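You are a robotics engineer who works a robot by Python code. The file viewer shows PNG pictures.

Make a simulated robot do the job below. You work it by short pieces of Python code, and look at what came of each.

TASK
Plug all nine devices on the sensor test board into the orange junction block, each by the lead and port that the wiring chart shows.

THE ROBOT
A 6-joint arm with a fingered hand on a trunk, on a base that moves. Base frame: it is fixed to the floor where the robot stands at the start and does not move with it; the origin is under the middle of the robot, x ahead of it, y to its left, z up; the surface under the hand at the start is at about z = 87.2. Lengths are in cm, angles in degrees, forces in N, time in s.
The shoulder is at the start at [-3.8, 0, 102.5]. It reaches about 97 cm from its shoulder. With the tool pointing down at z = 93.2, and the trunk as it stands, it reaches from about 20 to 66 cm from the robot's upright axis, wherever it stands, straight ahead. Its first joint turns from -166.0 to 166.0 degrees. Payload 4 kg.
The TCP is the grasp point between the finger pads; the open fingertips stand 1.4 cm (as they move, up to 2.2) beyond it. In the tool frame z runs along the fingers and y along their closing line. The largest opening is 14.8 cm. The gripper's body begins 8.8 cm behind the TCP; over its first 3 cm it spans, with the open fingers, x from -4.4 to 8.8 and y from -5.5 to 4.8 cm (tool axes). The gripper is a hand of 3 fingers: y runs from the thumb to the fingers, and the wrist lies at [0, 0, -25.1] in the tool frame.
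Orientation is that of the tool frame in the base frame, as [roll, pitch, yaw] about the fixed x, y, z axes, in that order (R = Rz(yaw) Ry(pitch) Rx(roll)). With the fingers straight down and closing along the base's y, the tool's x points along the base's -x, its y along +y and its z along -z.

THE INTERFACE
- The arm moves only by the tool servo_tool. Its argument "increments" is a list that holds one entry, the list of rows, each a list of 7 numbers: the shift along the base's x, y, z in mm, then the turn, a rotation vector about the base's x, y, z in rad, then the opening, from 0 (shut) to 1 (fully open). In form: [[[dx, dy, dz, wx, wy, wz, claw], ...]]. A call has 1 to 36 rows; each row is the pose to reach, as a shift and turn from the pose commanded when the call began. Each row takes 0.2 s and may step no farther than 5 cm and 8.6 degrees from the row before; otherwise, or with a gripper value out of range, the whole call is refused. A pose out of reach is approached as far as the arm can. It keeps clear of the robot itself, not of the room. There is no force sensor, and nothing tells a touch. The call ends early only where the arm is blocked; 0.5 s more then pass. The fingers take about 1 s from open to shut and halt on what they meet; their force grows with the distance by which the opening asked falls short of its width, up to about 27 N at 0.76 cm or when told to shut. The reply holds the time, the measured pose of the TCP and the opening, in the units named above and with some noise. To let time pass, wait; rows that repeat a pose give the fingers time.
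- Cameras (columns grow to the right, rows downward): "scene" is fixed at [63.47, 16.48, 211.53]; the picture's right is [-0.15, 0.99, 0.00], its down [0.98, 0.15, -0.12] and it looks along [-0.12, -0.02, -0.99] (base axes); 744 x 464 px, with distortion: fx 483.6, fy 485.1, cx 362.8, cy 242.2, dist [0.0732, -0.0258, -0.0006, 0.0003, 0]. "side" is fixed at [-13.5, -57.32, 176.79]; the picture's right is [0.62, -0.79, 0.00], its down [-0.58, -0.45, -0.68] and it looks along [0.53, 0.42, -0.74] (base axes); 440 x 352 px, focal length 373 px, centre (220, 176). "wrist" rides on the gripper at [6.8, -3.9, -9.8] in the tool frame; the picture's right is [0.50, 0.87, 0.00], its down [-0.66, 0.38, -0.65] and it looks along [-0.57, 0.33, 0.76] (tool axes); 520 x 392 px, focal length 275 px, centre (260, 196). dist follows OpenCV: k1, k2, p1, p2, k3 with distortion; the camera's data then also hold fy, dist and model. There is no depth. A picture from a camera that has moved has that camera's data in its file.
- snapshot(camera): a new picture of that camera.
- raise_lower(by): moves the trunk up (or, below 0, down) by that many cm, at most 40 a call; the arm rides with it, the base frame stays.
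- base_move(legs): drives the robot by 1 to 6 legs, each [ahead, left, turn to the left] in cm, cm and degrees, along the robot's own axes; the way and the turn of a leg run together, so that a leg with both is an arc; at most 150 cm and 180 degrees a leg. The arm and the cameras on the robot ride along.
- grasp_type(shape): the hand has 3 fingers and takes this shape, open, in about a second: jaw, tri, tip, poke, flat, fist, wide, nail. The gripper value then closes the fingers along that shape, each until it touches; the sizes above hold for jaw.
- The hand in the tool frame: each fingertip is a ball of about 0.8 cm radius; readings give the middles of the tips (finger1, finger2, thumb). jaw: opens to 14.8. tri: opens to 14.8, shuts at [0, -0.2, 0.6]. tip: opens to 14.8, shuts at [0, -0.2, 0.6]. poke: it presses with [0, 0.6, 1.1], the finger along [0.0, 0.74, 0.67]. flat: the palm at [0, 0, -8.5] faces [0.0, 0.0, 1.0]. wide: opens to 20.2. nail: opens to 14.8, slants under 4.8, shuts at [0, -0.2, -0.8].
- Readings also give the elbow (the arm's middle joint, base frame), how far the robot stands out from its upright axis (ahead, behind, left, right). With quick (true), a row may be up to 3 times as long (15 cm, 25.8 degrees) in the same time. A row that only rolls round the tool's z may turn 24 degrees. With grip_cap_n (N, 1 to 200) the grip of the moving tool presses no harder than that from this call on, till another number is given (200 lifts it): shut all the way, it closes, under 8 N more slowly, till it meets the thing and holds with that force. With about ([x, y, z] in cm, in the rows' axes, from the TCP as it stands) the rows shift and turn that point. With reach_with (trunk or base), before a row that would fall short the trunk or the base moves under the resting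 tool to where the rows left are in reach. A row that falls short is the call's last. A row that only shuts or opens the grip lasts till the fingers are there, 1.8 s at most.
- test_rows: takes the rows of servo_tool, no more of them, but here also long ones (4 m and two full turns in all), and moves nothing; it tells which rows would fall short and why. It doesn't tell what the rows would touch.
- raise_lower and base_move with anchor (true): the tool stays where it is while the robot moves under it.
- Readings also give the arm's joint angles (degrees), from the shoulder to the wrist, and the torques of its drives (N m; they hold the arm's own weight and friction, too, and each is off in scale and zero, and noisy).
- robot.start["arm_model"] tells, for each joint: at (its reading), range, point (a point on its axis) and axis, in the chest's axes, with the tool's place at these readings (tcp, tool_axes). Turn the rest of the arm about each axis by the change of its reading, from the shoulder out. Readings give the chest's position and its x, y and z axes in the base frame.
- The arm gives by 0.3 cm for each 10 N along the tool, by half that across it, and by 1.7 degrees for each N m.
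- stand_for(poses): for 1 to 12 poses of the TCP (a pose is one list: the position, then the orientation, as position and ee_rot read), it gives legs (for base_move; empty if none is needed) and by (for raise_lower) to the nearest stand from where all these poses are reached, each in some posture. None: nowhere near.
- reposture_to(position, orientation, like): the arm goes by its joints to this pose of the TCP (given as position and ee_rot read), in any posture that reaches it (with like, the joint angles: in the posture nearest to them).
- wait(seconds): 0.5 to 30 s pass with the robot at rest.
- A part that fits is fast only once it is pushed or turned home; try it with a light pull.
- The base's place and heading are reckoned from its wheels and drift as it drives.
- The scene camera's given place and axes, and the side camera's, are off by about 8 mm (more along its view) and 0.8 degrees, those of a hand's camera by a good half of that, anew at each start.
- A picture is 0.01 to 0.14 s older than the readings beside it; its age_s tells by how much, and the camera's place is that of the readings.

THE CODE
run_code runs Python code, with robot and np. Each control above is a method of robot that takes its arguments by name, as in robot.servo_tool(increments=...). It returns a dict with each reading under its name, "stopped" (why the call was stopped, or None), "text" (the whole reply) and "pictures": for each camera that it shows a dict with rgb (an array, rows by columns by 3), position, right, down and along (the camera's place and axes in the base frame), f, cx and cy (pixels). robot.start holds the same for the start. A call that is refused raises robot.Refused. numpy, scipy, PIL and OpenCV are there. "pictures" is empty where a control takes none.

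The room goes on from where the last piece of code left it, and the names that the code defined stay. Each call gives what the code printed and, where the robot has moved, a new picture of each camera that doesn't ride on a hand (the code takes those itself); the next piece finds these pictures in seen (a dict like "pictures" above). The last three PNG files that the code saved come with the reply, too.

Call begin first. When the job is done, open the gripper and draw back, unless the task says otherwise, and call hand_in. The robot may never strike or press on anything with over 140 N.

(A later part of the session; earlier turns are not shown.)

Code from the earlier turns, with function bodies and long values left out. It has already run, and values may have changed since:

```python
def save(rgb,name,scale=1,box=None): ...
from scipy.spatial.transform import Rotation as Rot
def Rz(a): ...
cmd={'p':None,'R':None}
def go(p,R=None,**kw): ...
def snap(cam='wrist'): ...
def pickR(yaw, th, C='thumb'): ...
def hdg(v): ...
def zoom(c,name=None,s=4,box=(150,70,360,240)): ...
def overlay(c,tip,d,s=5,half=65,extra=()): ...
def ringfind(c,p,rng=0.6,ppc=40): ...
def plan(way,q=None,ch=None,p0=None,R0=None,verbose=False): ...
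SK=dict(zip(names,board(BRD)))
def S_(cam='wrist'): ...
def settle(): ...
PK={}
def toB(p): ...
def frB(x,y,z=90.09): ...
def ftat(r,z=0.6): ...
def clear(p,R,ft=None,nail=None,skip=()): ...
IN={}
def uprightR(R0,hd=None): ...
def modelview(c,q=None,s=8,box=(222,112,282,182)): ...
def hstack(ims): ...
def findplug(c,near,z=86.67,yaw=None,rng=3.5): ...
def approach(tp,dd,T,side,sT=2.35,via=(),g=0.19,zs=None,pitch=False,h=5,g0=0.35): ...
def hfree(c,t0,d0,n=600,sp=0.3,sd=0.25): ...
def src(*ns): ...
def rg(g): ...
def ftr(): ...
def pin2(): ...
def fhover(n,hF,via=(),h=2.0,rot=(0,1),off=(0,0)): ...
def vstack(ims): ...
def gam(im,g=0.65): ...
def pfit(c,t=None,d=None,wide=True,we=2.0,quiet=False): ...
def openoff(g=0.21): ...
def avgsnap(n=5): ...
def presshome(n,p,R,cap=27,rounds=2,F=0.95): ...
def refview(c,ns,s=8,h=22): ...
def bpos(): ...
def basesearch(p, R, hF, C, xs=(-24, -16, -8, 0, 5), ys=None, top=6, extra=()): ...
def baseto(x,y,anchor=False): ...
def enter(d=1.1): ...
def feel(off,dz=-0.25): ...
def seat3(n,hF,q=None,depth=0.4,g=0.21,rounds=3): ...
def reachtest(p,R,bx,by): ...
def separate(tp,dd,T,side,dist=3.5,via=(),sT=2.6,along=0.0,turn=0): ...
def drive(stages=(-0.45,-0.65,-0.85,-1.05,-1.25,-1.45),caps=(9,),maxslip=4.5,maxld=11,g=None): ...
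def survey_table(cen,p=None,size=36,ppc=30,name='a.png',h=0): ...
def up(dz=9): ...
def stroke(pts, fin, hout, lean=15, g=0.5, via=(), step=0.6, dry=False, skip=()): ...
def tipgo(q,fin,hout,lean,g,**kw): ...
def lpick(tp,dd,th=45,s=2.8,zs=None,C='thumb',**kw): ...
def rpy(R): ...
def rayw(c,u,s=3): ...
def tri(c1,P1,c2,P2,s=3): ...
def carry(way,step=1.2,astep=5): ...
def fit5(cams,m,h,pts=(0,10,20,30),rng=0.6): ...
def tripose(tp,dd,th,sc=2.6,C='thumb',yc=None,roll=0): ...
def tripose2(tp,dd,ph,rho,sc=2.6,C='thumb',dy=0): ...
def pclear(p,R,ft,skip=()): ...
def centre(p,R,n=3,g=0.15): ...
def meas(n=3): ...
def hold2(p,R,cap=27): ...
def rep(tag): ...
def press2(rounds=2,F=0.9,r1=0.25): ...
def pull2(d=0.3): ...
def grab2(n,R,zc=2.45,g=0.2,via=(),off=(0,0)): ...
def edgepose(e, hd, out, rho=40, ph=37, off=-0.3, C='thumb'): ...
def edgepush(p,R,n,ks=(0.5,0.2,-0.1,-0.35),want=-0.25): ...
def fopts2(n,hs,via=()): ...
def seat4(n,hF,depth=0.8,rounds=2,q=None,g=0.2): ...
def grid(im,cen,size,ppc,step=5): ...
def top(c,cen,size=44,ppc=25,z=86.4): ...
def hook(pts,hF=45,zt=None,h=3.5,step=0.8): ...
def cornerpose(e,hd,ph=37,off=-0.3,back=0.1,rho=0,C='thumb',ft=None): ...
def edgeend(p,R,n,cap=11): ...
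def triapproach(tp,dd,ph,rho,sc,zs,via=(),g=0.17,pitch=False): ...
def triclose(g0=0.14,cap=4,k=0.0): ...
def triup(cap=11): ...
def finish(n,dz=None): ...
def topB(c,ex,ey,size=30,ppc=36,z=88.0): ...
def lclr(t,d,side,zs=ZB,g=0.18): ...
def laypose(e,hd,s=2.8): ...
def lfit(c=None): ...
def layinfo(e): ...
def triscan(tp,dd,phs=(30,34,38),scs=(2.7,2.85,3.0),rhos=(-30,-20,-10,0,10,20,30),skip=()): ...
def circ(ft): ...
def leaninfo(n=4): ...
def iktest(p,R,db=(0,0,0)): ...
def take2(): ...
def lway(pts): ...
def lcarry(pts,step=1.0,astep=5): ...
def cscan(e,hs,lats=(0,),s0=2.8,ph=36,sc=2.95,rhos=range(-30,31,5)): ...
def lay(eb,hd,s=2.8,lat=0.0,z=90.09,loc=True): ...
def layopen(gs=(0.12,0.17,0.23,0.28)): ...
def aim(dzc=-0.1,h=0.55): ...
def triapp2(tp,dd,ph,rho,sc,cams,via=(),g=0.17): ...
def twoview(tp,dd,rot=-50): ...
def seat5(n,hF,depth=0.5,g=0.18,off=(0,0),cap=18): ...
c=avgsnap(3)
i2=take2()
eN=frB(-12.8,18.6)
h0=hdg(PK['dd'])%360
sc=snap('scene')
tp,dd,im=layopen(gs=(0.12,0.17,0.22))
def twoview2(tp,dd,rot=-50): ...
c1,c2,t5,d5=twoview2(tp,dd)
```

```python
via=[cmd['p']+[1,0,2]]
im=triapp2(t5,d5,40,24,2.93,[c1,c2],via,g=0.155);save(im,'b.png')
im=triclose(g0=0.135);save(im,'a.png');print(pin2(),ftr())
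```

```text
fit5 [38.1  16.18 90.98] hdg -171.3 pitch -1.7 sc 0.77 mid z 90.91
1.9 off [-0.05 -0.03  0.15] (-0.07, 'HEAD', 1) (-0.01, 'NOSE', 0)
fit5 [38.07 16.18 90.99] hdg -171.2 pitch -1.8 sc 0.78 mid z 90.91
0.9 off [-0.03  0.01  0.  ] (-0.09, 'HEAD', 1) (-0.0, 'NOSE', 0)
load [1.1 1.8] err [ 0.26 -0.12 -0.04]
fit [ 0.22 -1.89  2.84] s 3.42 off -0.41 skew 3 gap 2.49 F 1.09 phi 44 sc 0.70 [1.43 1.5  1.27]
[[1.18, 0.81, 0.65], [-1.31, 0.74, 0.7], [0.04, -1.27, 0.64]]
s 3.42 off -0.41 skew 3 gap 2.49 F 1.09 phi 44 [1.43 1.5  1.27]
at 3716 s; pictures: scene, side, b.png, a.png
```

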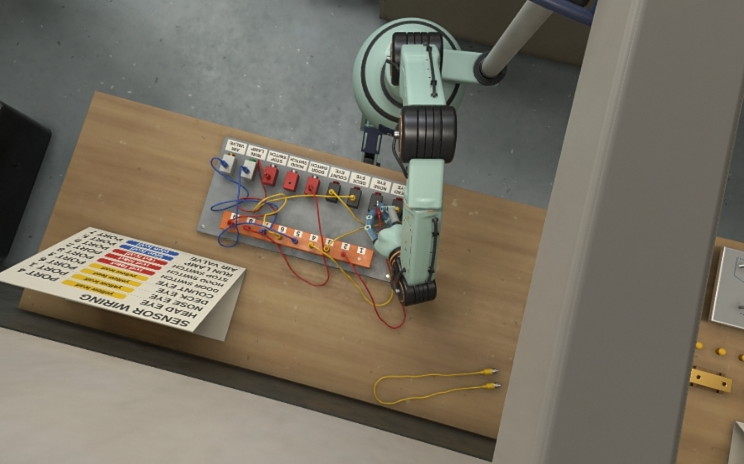

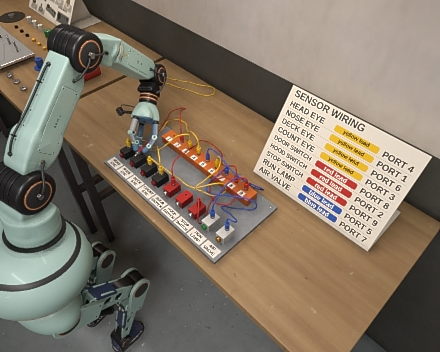

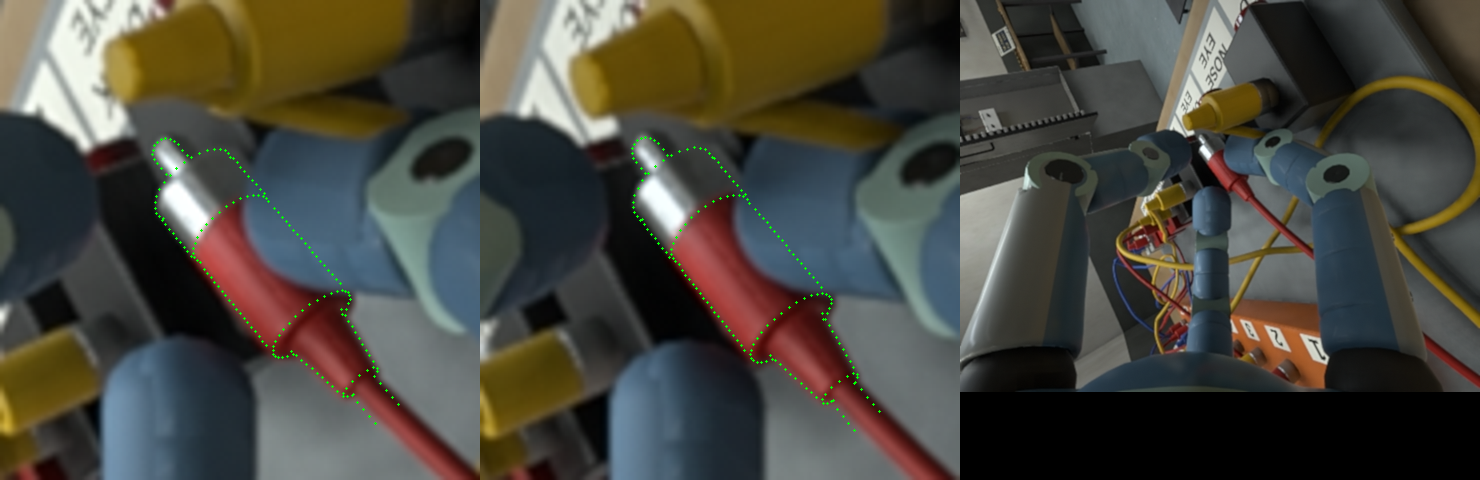

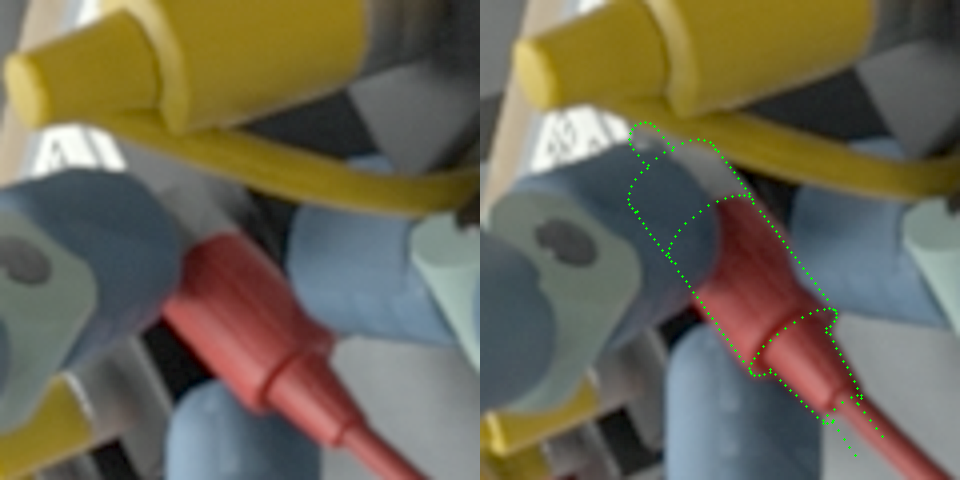

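```python
im=triup(cap=8);c=S_();save(hstack([im,c['rgb']]),'a.png');print(pin2(),ftr())
```

```text
fit [-0.05 -1.52  2.91] s 3.09 off -0.74 skew -10 gap 2.37 F 0.87 phi 33 sc 0.66 [1.46 1.37 0.99]
fit [ 0.02 -1.72  2.99] s 3.28 off -0.57 skew -5 gap 2.41 F 0.84 phi 35 sc 0.62 [1.38 1.33 0.99]
[[1.13, 0.8, 0.63], [-1.25, 0.44, 0.63], [-0.01, -0.99, 0.48]]
s 3.28 off -0.57 skew -5 gap 2.41 F 0.84 phi 35 [1.38 1.33 0.99]
at 3720 s; pictures: scene, side, a.png
```

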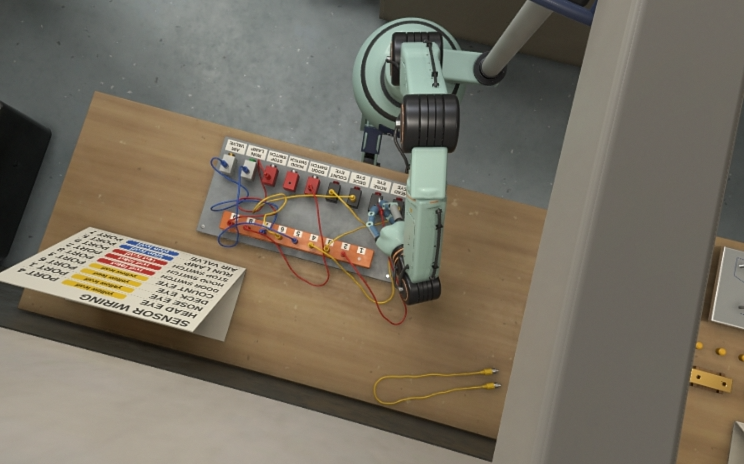

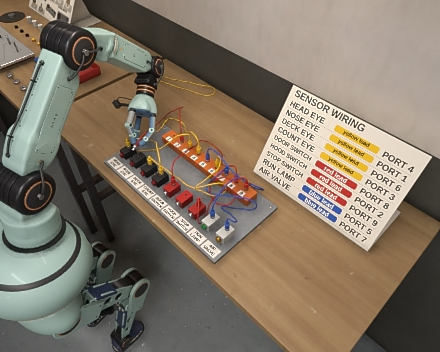

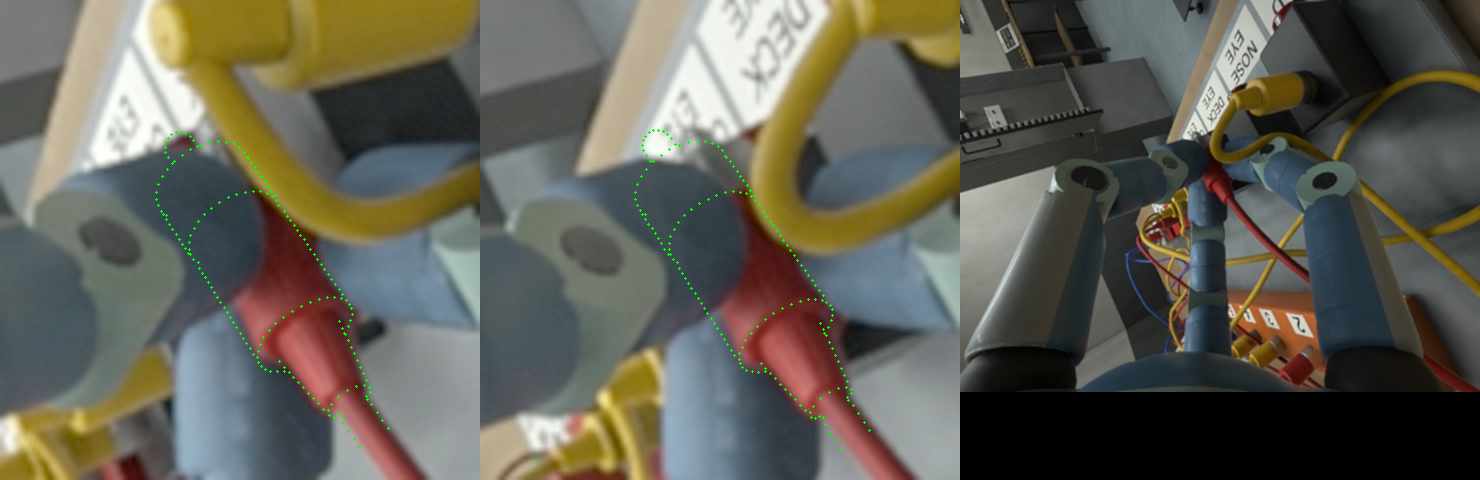

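```python
ims=[]
for v in ([1.5,-1.5,1],[1.5,-1.5,2]):
    go(cmd['p']+v,step=0.5,hold=1);c=S_();ims.append(c['rgb'])
i=pfit(c);i2=hfree(c,PK['htp'],PK['hd']);print(pin2(),ftr());save(vstack([hstack(ims),hstack([gam(i),gam(i2)])]),'a.png')
```

```text
fit [ 0.21 -1.09  3.44] s 3.32 off -0.47 skew -3 gap 2.46 F 1.17 phi 25 sc 0.71 [1.48 1.34 1.12]
free fit [ 0.24 -1.15  3.33] [ 0.04 -0.42  0.91] phi 24.8 score 0.71
s 3.25 off -0.56 skew -4 gap 2.46 F 1.09 phi 25 [1.48 1.34 1.12]
at 3723 s; pictures: scene, side, a.png
```

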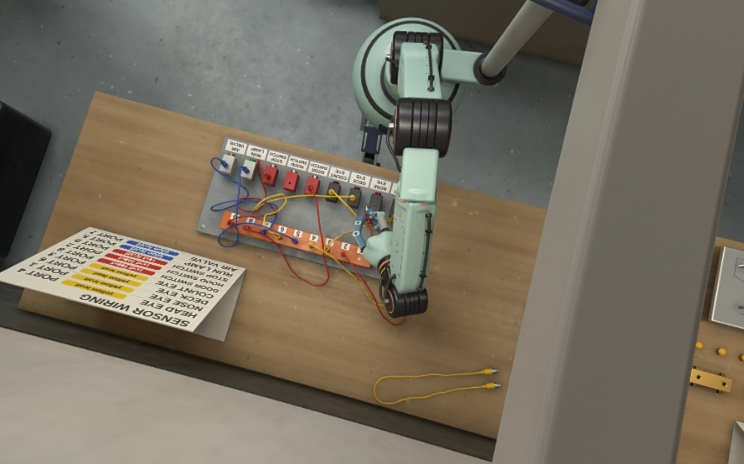

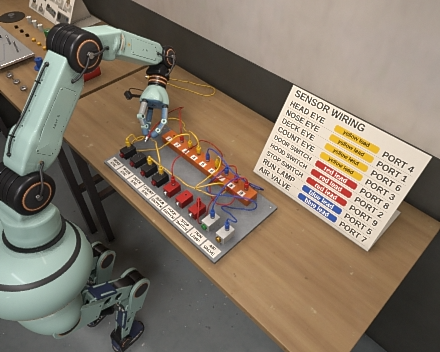

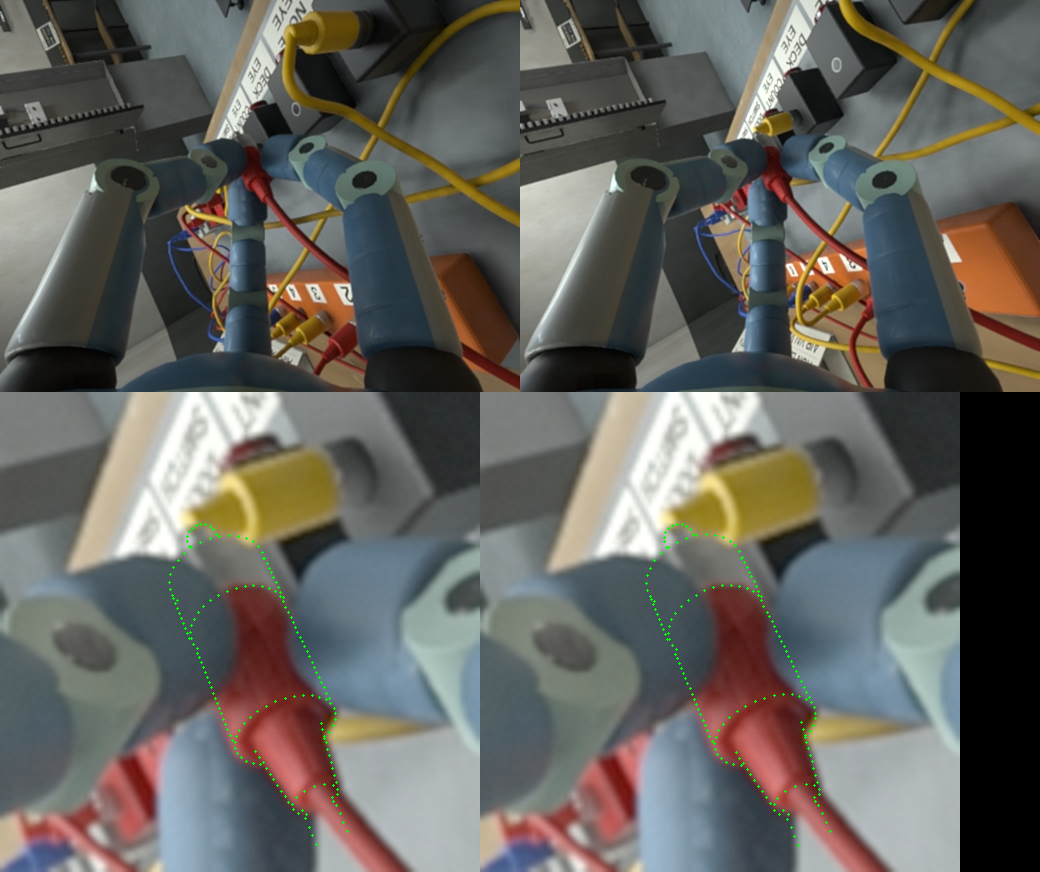

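```python
R1=uprightR(pickR(172,0,'thumb'));Rm=Rot.from_rotvec(0.6*Rot.from_matrix(R1@cmd['R'].T).as_rotvec()).as_matrix()@cmd['R']
way=[(cmd['p']+[3,0,4],Rm),(np.array([56,13,108.]),R1),(np.array([59,1,110.]),R1),(np.array([53,-10,109.]),R1),(np.array([43,-10,106.]),R1)]
bad,Q=plan(way);print(bad,Q.min(0),Q.max(0))
fopts2('HOOD',(150,172,190),[w[0] for w in way])
im=carry(way,step=1.5);save(im,'a.png')
```

```text
None [ -3.17  -5.93  88.21 -20.4   44.99 -59.5 ] [ 52.1   24.77 109.84  30.85 101.82  10.64]
150 cam 85 (0.84, 'HOOD') (1.91, 'STOP', 9) (1.24, 'STOP', 9) (-28, array([ 51., -10., 133.,  30.,  29., -43.]))
172 cam 107 (0.84, 'HOOD') (1.76, 'DOOR', 3) (1.44, 'DOOR', 2) (-6, array([ 57.,  -7., 130.,  43.,  39., -80.]))
190 cam 125 (0.84, 'HOOD') (1.81, 'DOOR', 3) (1.16, 'DOOR', 2) (12, array([  61.,   -2.,  126.,   44.,   49., -100.]))
None [ 52.  -3. 110.  31.  50. -59.] [(8.71, 'plug p2'), (13.14, 'plug p2'), (15.63, 'plug p4'), (13.68, 'plug p6'), (12.21, 'plug STOP')]
fit [ 0.05 -1.11  3.56] s 3.39 off -0.38 skew -3 gap 2.43 F 1.18 phi 24 sc 0.69 [1.37 1.34 1.12]
fit [ 0.04 -1.03  3.6 ] s 3.39 off -0.37 skew -4 gap 2.43 F 1.20 phi 23 sc 0.63 [1.37 1.34 1.12]
fit [-0.04 -0.94  3.64] s 3.38 off -0.36 skew -5 gap 2.43 F 1.23 phi 21 sc 0.56 [1.37 1.34 1.12]
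fit [ 0.06 -1.01  3.63] s 3.40 off -0.36 skew -3 gap 2.43 F 1.22 phi 22 sc 0.77 [1.37 1.34 1.12]
fit [ 0.08 -1.01  3.65] s 3.42 off -0.34 skew -3 gap 2.43 F 1.23 phi 22 sc 0.74 [1.37 1.34 1.12]
at 3735 s; pictures: scene, side, a.png
```

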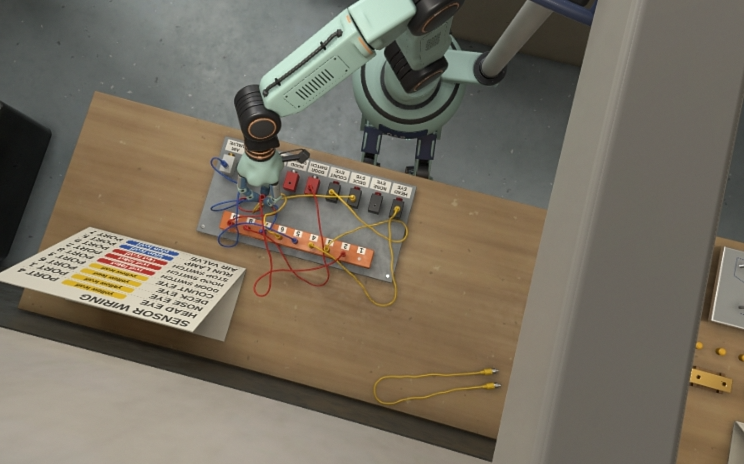

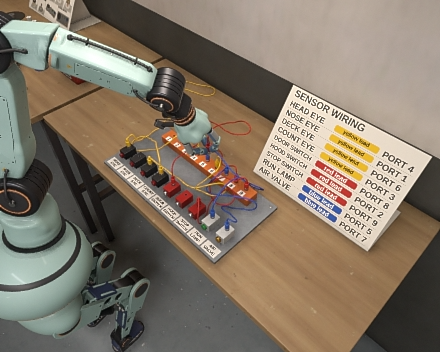

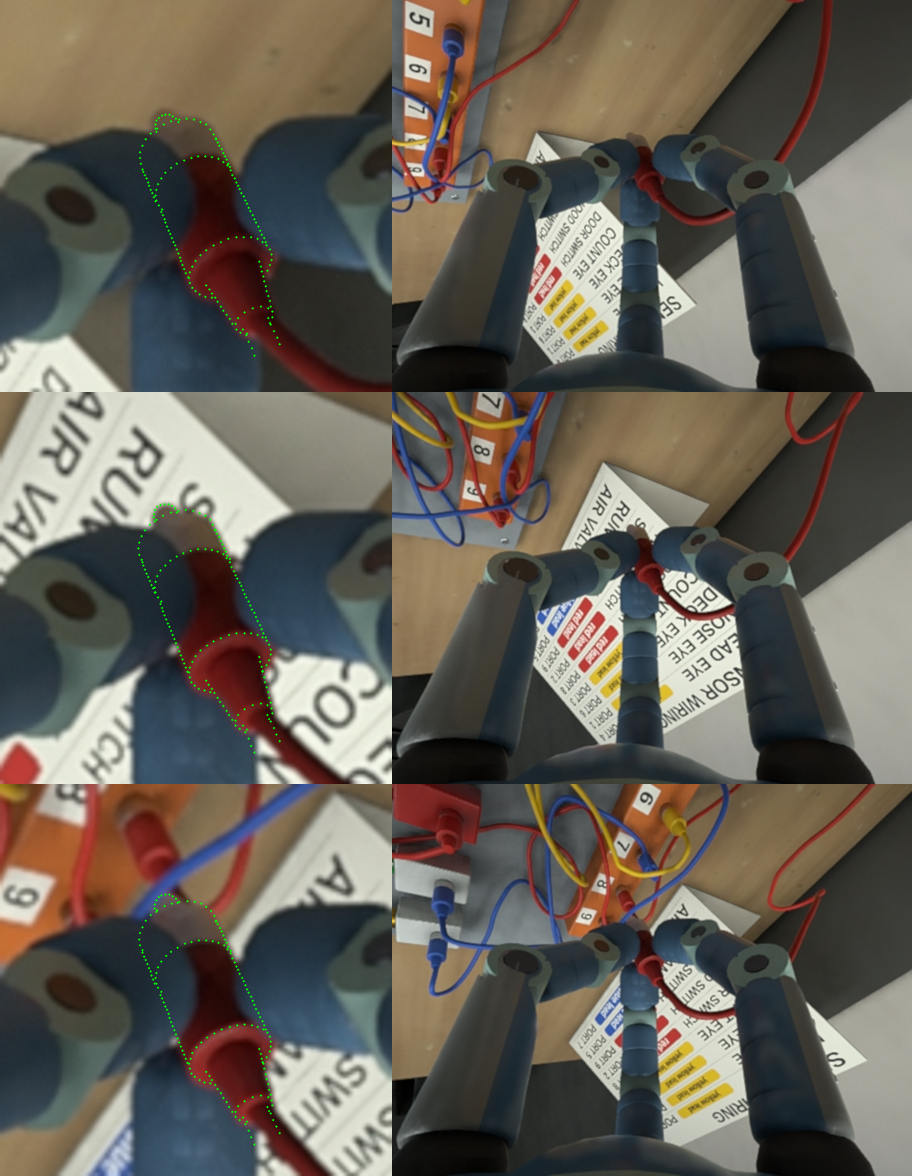

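```python
im=fhover('HOOD',168,[np.array([37.5,-8,102.])],h=2.4);save(im,'a.png');print(pin2(),ftr())
```

```text
fit [ 0.11 -1.06  3.63] s 3.43 off -0.35 skew -2 gap 2.43 F 1.21 phi 23 sc 0.61 [1.37 1.34 1.12]
too few 1
socket [ 0.01 -0.    0.  ] 1.68
(1.4, 'HOOD', 14)
s 3.43 off -0.35 skew -2 gap 2.43 F 1.21 phi 23 [1.37 1.34 1.12]
at 3739 s; pictures: scene, side, a.png
```

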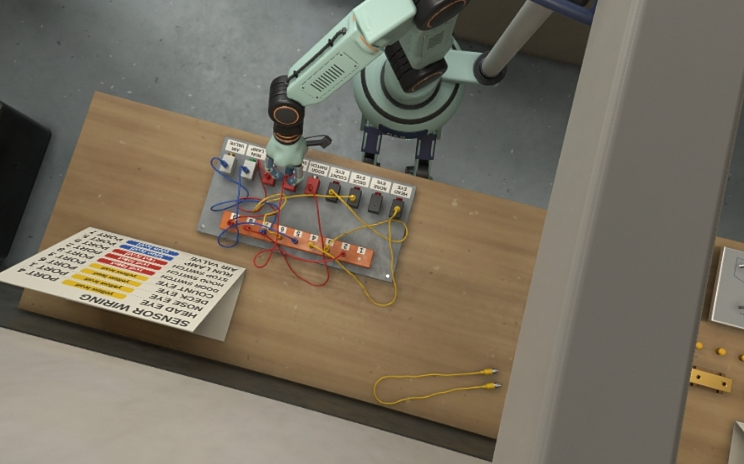

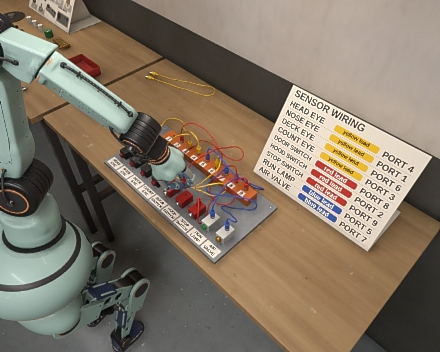

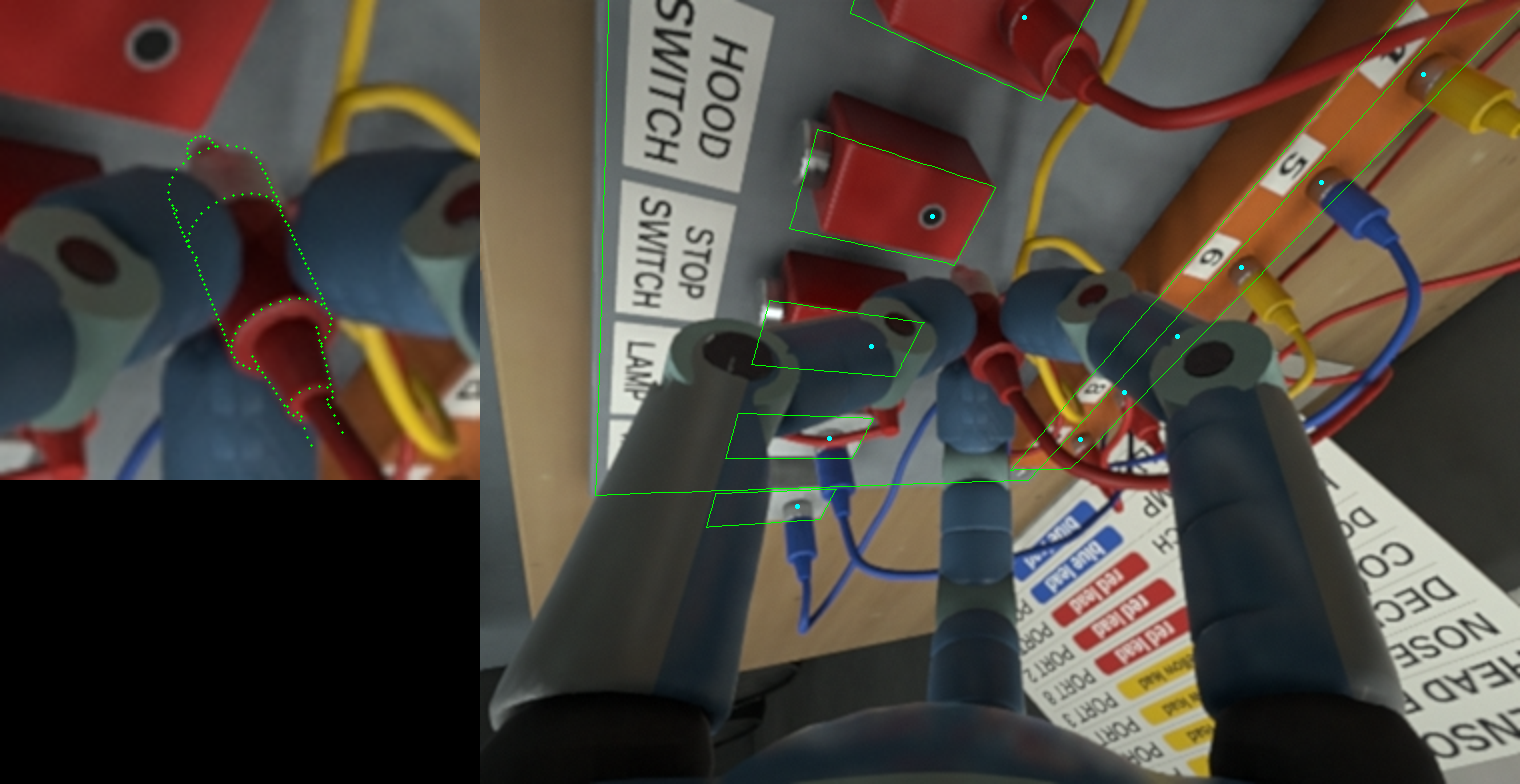

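```python
IN['qs']=IN['q'].copy();ts=[];ds=[]
for i in range(3): pfit(avgsnap(2),quiet=True);ts.append(PK['htp']);ds.append(PK['hd'])
PK['htp']=np.mean(ts,0);PK['hd']=np.mean(ds,0)/np.linalg.norm(np.mean(ds,0));print(np.round(ts,2));HT=(PK['htp'].copy(),PK['hd'].copy())
i1=aim(dzc=-0.05);ld,c=feel((0,0),-0.3);save(vstack([i1,modelview(c,IN['qs'],s=6,box=(200,95,290,175))]),'a.png')
```

```text
[[ 0.11 -1.08  3.62]
 [ 0.33 -1.21  3.35]
 [ 0.33 -1.21  3.35]]
err [-0.14 -0.03  0.05] ring [-0.08  0.    0.    1.66]
off [0 0] load 7.8 depth 0.03 [-0.04 -0.04] slip [1.4 2.4]
at 3743 s; pictures: scene, side, a.png
```

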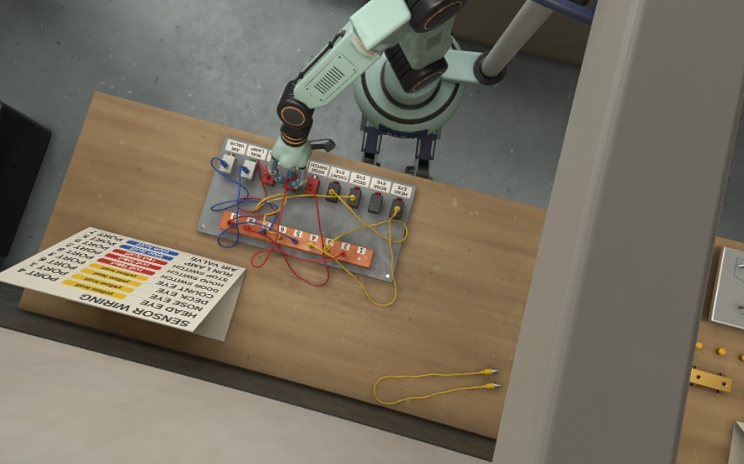

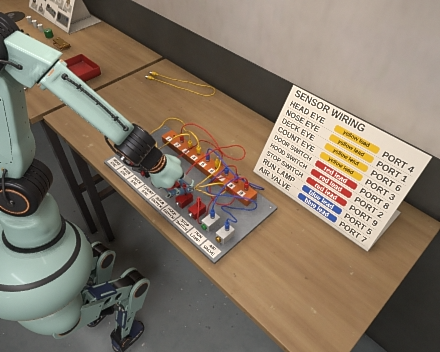

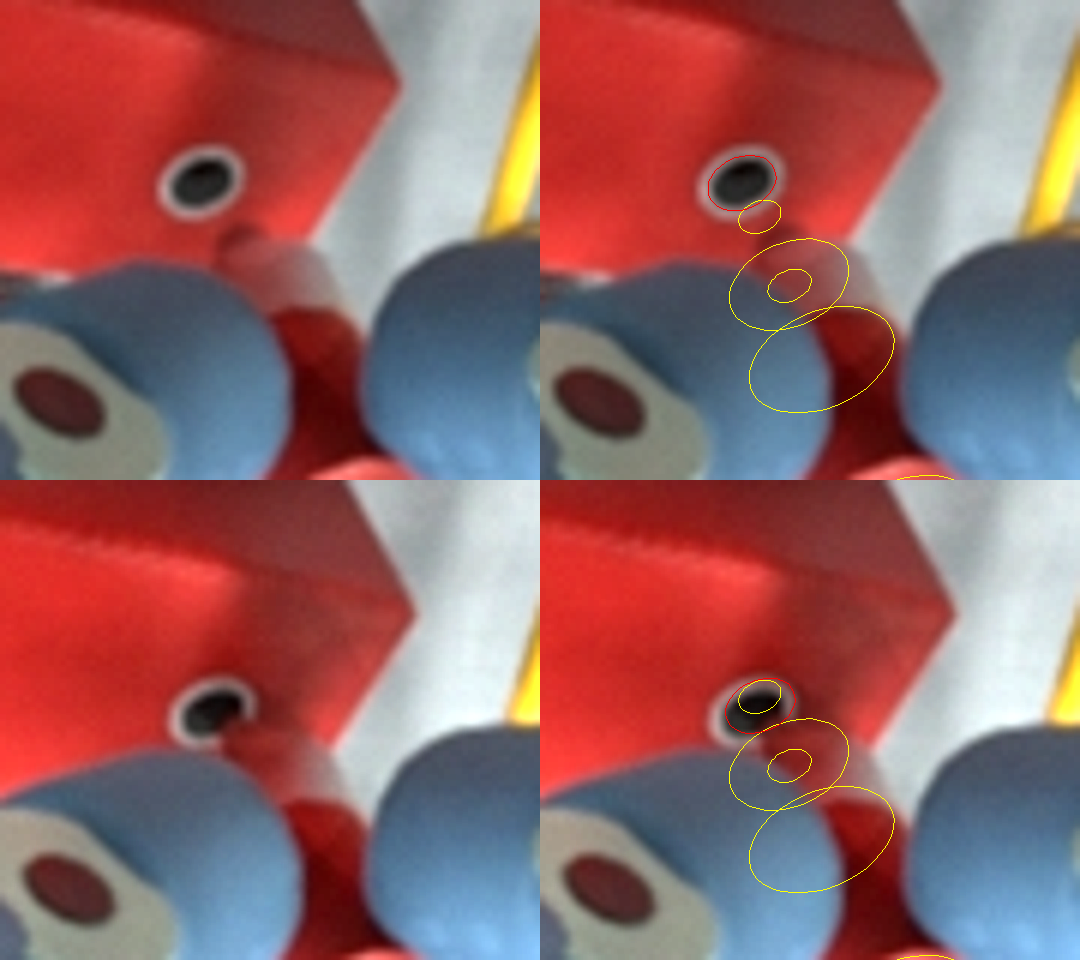

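```python
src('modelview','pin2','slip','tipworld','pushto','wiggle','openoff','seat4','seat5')
print(IN['qs'],IN['p0'],PK['htp'],PK['hd'])
go(cmd['p']+[0,0,0.5],step=0.25);go(cmd['p']+[0,0,0.5],step=0.25,hold=2)
c=S_()
im=pfit(c)
save(vstack([hstack([im,modelview(c,IN['qs'],s=6,box=(200,95,290,175))]),gam(zoom(c,s=2,box=(0,0,520,392)))]),'a.png')
print(pin2(),ftr())
```

```text
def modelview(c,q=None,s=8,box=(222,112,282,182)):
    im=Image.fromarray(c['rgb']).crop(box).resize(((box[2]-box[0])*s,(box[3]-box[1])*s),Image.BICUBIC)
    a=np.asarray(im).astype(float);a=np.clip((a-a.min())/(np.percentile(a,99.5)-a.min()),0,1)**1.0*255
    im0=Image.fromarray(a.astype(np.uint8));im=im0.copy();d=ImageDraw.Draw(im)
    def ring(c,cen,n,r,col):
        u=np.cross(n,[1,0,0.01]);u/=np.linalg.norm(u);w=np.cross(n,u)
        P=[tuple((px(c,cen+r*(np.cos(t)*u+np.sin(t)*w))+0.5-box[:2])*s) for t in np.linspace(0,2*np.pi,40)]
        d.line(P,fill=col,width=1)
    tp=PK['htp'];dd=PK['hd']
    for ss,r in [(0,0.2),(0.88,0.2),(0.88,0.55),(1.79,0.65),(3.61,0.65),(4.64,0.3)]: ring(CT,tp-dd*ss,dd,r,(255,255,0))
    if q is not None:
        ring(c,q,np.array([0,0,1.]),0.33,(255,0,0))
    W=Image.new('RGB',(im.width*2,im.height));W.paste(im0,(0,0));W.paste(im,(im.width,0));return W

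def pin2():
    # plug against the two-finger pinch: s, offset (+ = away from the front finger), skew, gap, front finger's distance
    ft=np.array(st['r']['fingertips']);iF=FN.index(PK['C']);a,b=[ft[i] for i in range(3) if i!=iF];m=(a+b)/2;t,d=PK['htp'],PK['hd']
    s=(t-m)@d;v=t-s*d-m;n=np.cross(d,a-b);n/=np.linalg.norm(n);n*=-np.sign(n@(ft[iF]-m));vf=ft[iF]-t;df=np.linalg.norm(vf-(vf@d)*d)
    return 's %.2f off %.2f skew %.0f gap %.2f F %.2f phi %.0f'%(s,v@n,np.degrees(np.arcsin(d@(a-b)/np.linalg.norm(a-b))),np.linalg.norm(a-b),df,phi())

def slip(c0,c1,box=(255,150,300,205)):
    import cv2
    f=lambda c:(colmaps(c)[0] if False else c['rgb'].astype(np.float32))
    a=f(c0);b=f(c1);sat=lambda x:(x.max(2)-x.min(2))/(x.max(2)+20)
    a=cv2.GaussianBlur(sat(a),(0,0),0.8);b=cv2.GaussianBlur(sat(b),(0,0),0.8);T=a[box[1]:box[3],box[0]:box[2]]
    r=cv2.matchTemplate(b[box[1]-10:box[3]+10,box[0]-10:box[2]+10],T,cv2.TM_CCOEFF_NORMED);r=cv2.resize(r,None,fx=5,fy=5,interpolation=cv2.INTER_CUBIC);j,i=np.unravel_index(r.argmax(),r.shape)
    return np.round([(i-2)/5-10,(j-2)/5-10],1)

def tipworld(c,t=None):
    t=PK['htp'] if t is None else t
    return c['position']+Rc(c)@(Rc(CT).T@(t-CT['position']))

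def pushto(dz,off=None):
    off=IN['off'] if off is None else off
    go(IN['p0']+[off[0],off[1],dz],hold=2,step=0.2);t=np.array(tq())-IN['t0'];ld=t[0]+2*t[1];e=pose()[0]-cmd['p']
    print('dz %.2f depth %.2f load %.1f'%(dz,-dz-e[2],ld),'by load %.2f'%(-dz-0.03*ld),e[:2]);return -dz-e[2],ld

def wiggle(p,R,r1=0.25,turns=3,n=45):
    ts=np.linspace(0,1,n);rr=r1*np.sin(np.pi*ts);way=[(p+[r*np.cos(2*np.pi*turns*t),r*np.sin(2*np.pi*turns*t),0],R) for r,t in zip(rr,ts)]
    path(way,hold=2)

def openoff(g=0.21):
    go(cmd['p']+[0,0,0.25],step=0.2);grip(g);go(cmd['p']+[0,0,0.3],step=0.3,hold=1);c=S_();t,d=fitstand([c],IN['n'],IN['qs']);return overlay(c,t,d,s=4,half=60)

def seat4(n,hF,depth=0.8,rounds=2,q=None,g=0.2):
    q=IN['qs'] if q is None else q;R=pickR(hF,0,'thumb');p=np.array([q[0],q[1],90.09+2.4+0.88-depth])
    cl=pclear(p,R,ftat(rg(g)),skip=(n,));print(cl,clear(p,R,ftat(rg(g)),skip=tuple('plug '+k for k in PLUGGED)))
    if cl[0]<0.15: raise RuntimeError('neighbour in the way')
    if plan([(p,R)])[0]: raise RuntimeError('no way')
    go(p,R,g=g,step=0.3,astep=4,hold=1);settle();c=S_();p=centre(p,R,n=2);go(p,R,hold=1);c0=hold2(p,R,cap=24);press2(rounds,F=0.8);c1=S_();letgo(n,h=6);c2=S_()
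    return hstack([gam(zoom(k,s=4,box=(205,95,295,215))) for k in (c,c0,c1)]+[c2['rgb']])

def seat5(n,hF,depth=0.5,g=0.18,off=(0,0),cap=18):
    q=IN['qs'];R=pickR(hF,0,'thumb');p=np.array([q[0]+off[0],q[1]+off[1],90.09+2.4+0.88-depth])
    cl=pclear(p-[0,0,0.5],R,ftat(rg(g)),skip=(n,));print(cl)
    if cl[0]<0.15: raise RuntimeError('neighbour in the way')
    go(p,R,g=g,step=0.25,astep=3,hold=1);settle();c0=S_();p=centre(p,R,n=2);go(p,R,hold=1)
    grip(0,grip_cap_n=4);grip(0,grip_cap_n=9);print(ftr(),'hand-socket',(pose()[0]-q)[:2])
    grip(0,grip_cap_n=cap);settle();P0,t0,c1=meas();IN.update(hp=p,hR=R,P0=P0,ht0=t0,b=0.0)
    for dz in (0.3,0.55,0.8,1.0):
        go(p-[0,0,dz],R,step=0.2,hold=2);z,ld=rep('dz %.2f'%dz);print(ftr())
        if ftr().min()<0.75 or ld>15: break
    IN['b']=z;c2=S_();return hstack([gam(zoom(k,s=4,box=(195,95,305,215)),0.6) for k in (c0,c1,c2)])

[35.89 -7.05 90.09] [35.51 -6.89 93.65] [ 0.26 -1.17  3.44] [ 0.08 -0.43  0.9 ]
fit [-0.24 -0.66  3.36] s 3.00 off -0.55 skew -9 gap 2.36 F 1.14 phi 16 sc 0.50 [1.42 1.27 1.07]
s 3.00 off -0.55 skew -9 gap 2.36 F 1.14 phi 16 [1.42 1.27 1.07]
at 3745 s; pictures: scene, side, a.png
```

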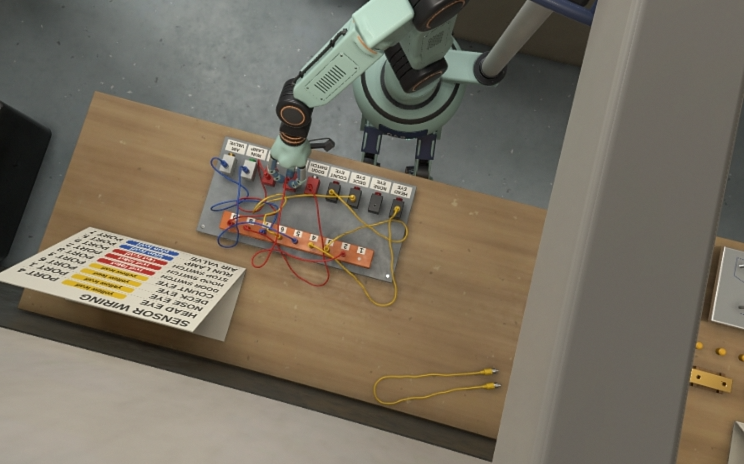

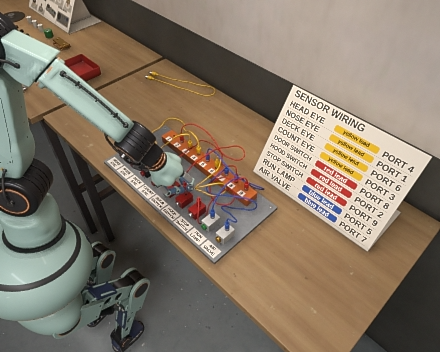

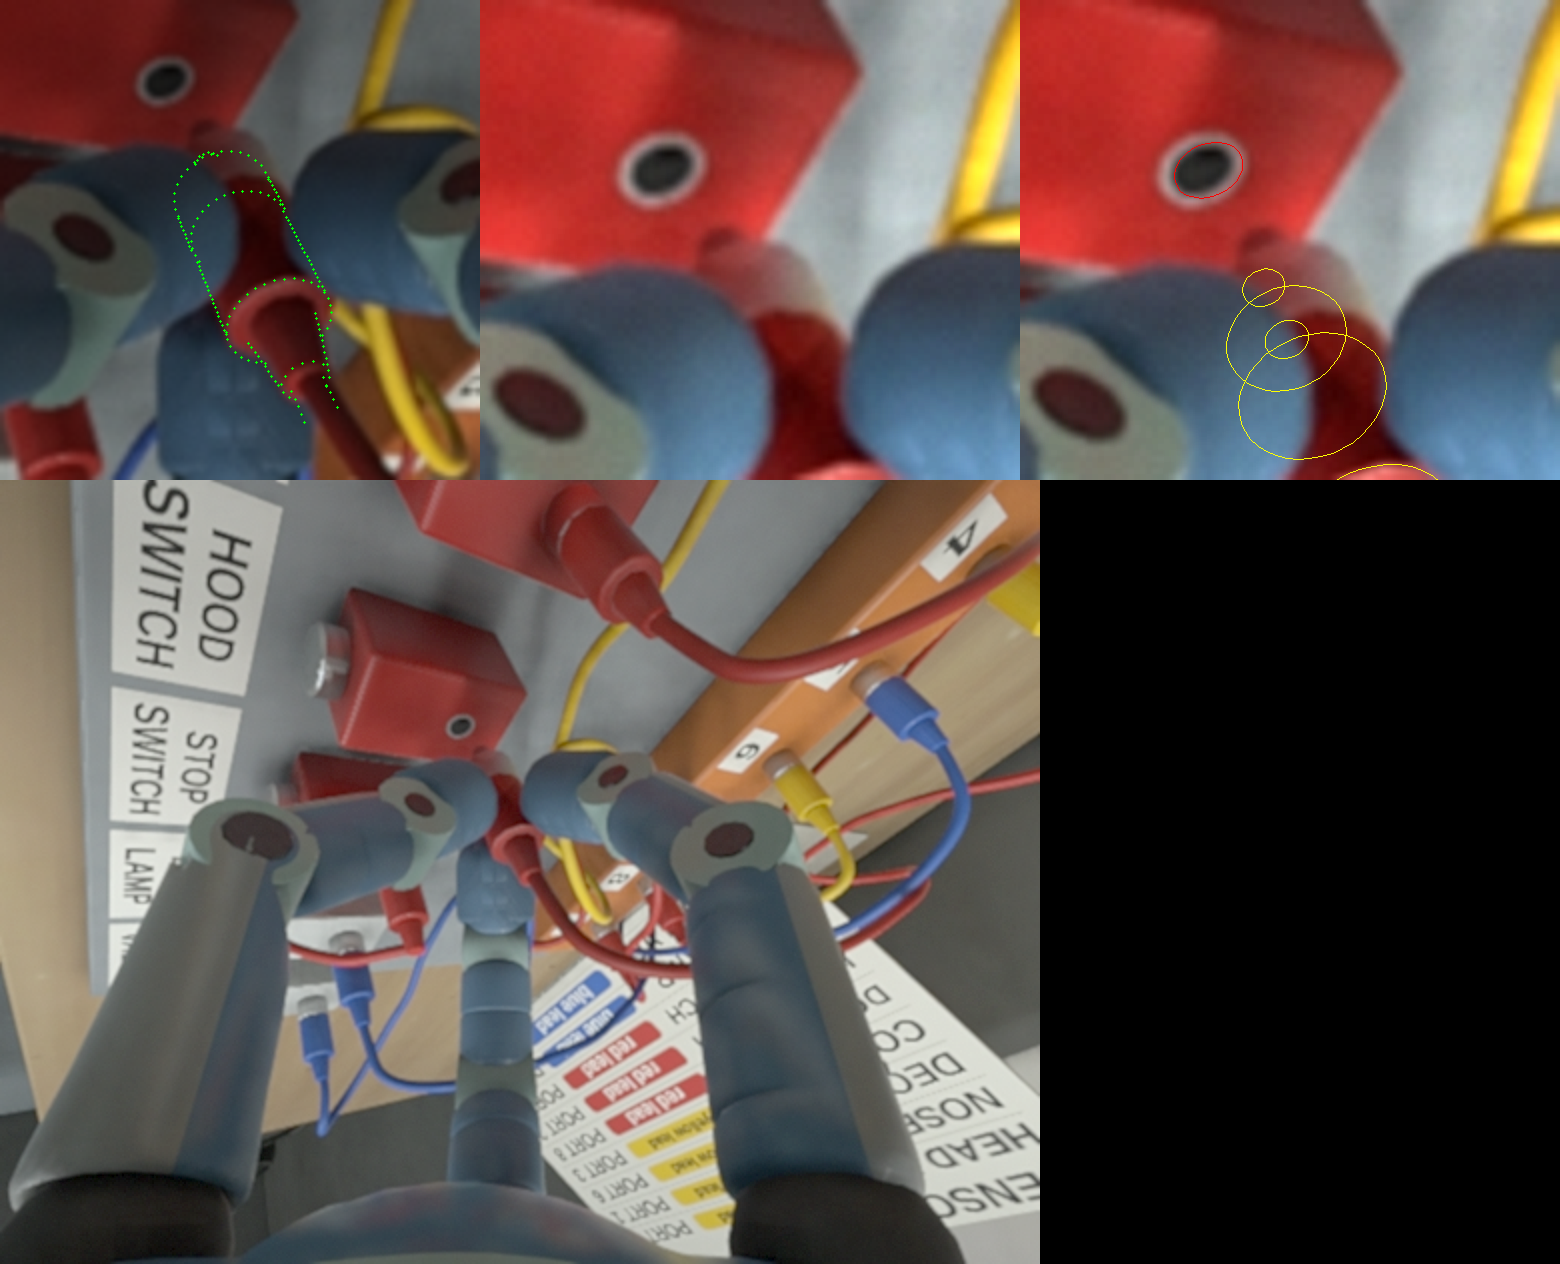

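```python
pH=cmd['p'].copy()
PK['htp']=np.array([0.10,-1.04,3.63]);PK['hd']=np.array([0.05,-0.375,0.925]);PK['hd']/=np.linalg.norm(PK['hd'])
i0=modelview(c,IN['qs'],s=6,box=(200,95,290,175))
go(pH+[1.6,-0.6,0.3],step=0.3,hold=2)
ims=[]
for i in range(3):
    c=S_();ims.append(pfit(c))
print(PK['htp'],PK['hd'])
save(vstack([hstack(ims),hstack([i0]),modelview(c,IN['qs'],s=8,box=(210,110,290,190))]),'a.png')
```

```text
fit [ 0.15 -0.92  3.54] s 3.29 off -0.46 skew -2 gap 2.36 F 1.15 phi 20 sc 0.71 [1.42 1.27 1.02]
fit [ 0.15 -0.92  3.55] s 3.29 off -0.47 skew -2 gap 2.36 F 1.15 phi 20 sc 0.69 [1.42 1.27 1.02]
fit [ 0.15 -0.92  3.55] s 3.29 off -0.46 skew -2 gap 2.36 F 1.15 phi 20 sc 0.67 [1.42 1.27 1.02]
[ 0.15 -0.92  3.55] [ 0.03 -0.35  0.94]
at 3747 s; pictures: scene, side, a.png
```

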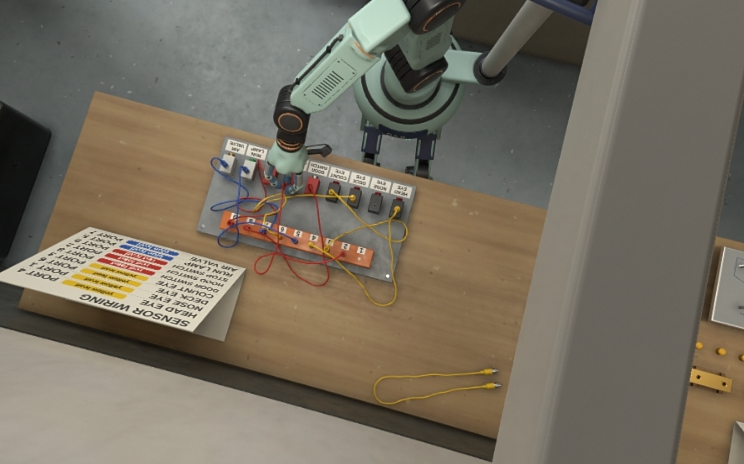

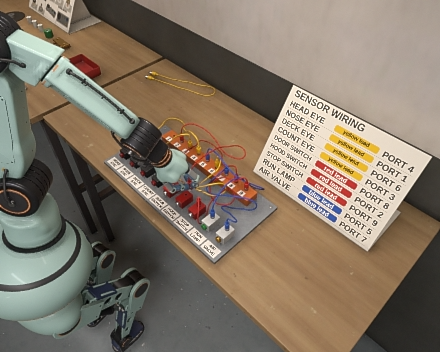

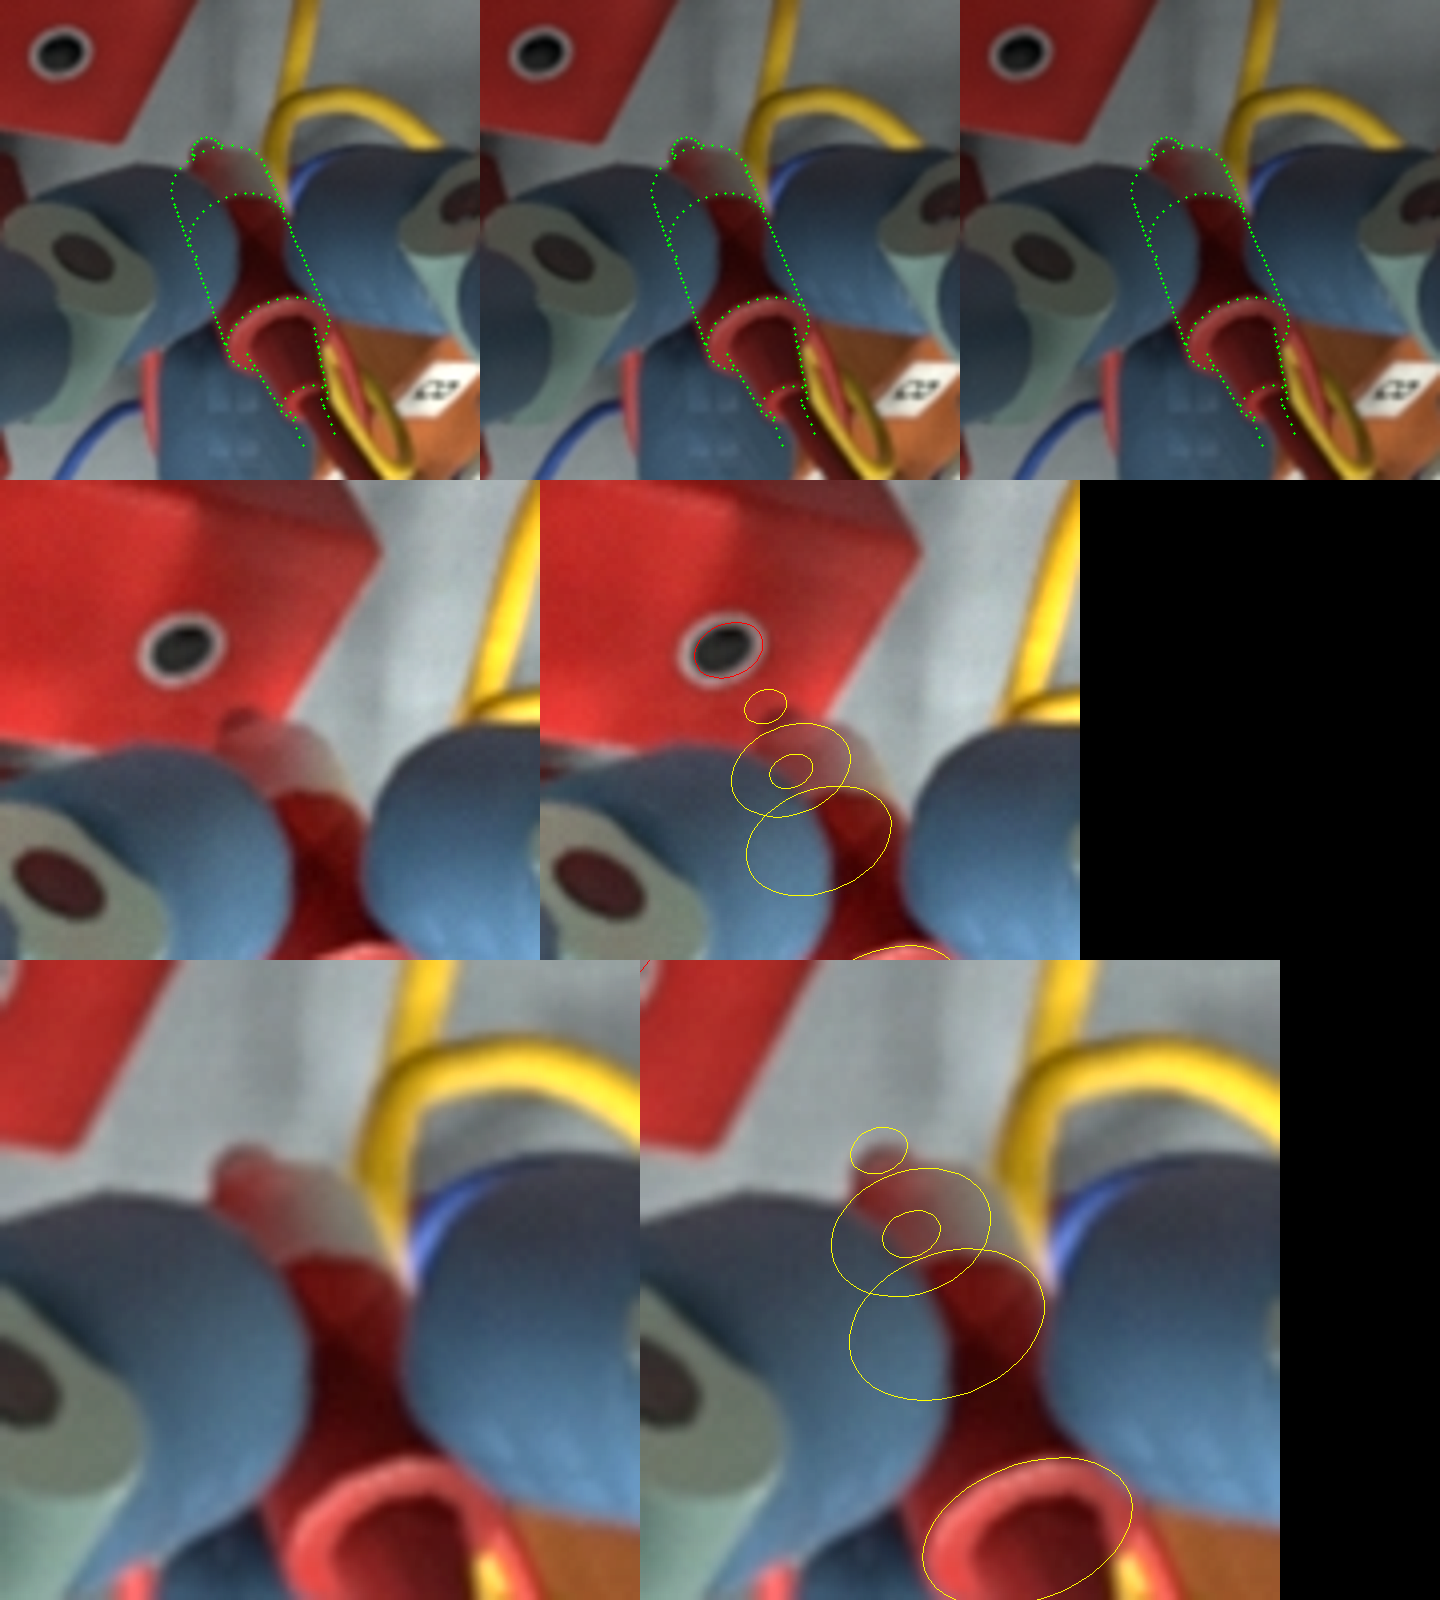

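```python
GOOD=(PK['htp'].copy(),PK['hd'].copy())
i1=aim(dzc=-0.05)
ld,c=feel((0,0),-0.3)
save(vstack([i1,modelview(c,IN['qs'],s=6,box=(200,95,290,175))]),'a.png');print(ftr())
```

```text
err [-0.12 -0.14  0.04] ring [-0.   -0.03  0.    1.65]
off [0 0] load 5.6 depth 0.11 [0.03 0.04] slip [0.8 3.6]
[1.32 1.27 1.06]
at 3752 s; pictures: scene, side, a.png
```

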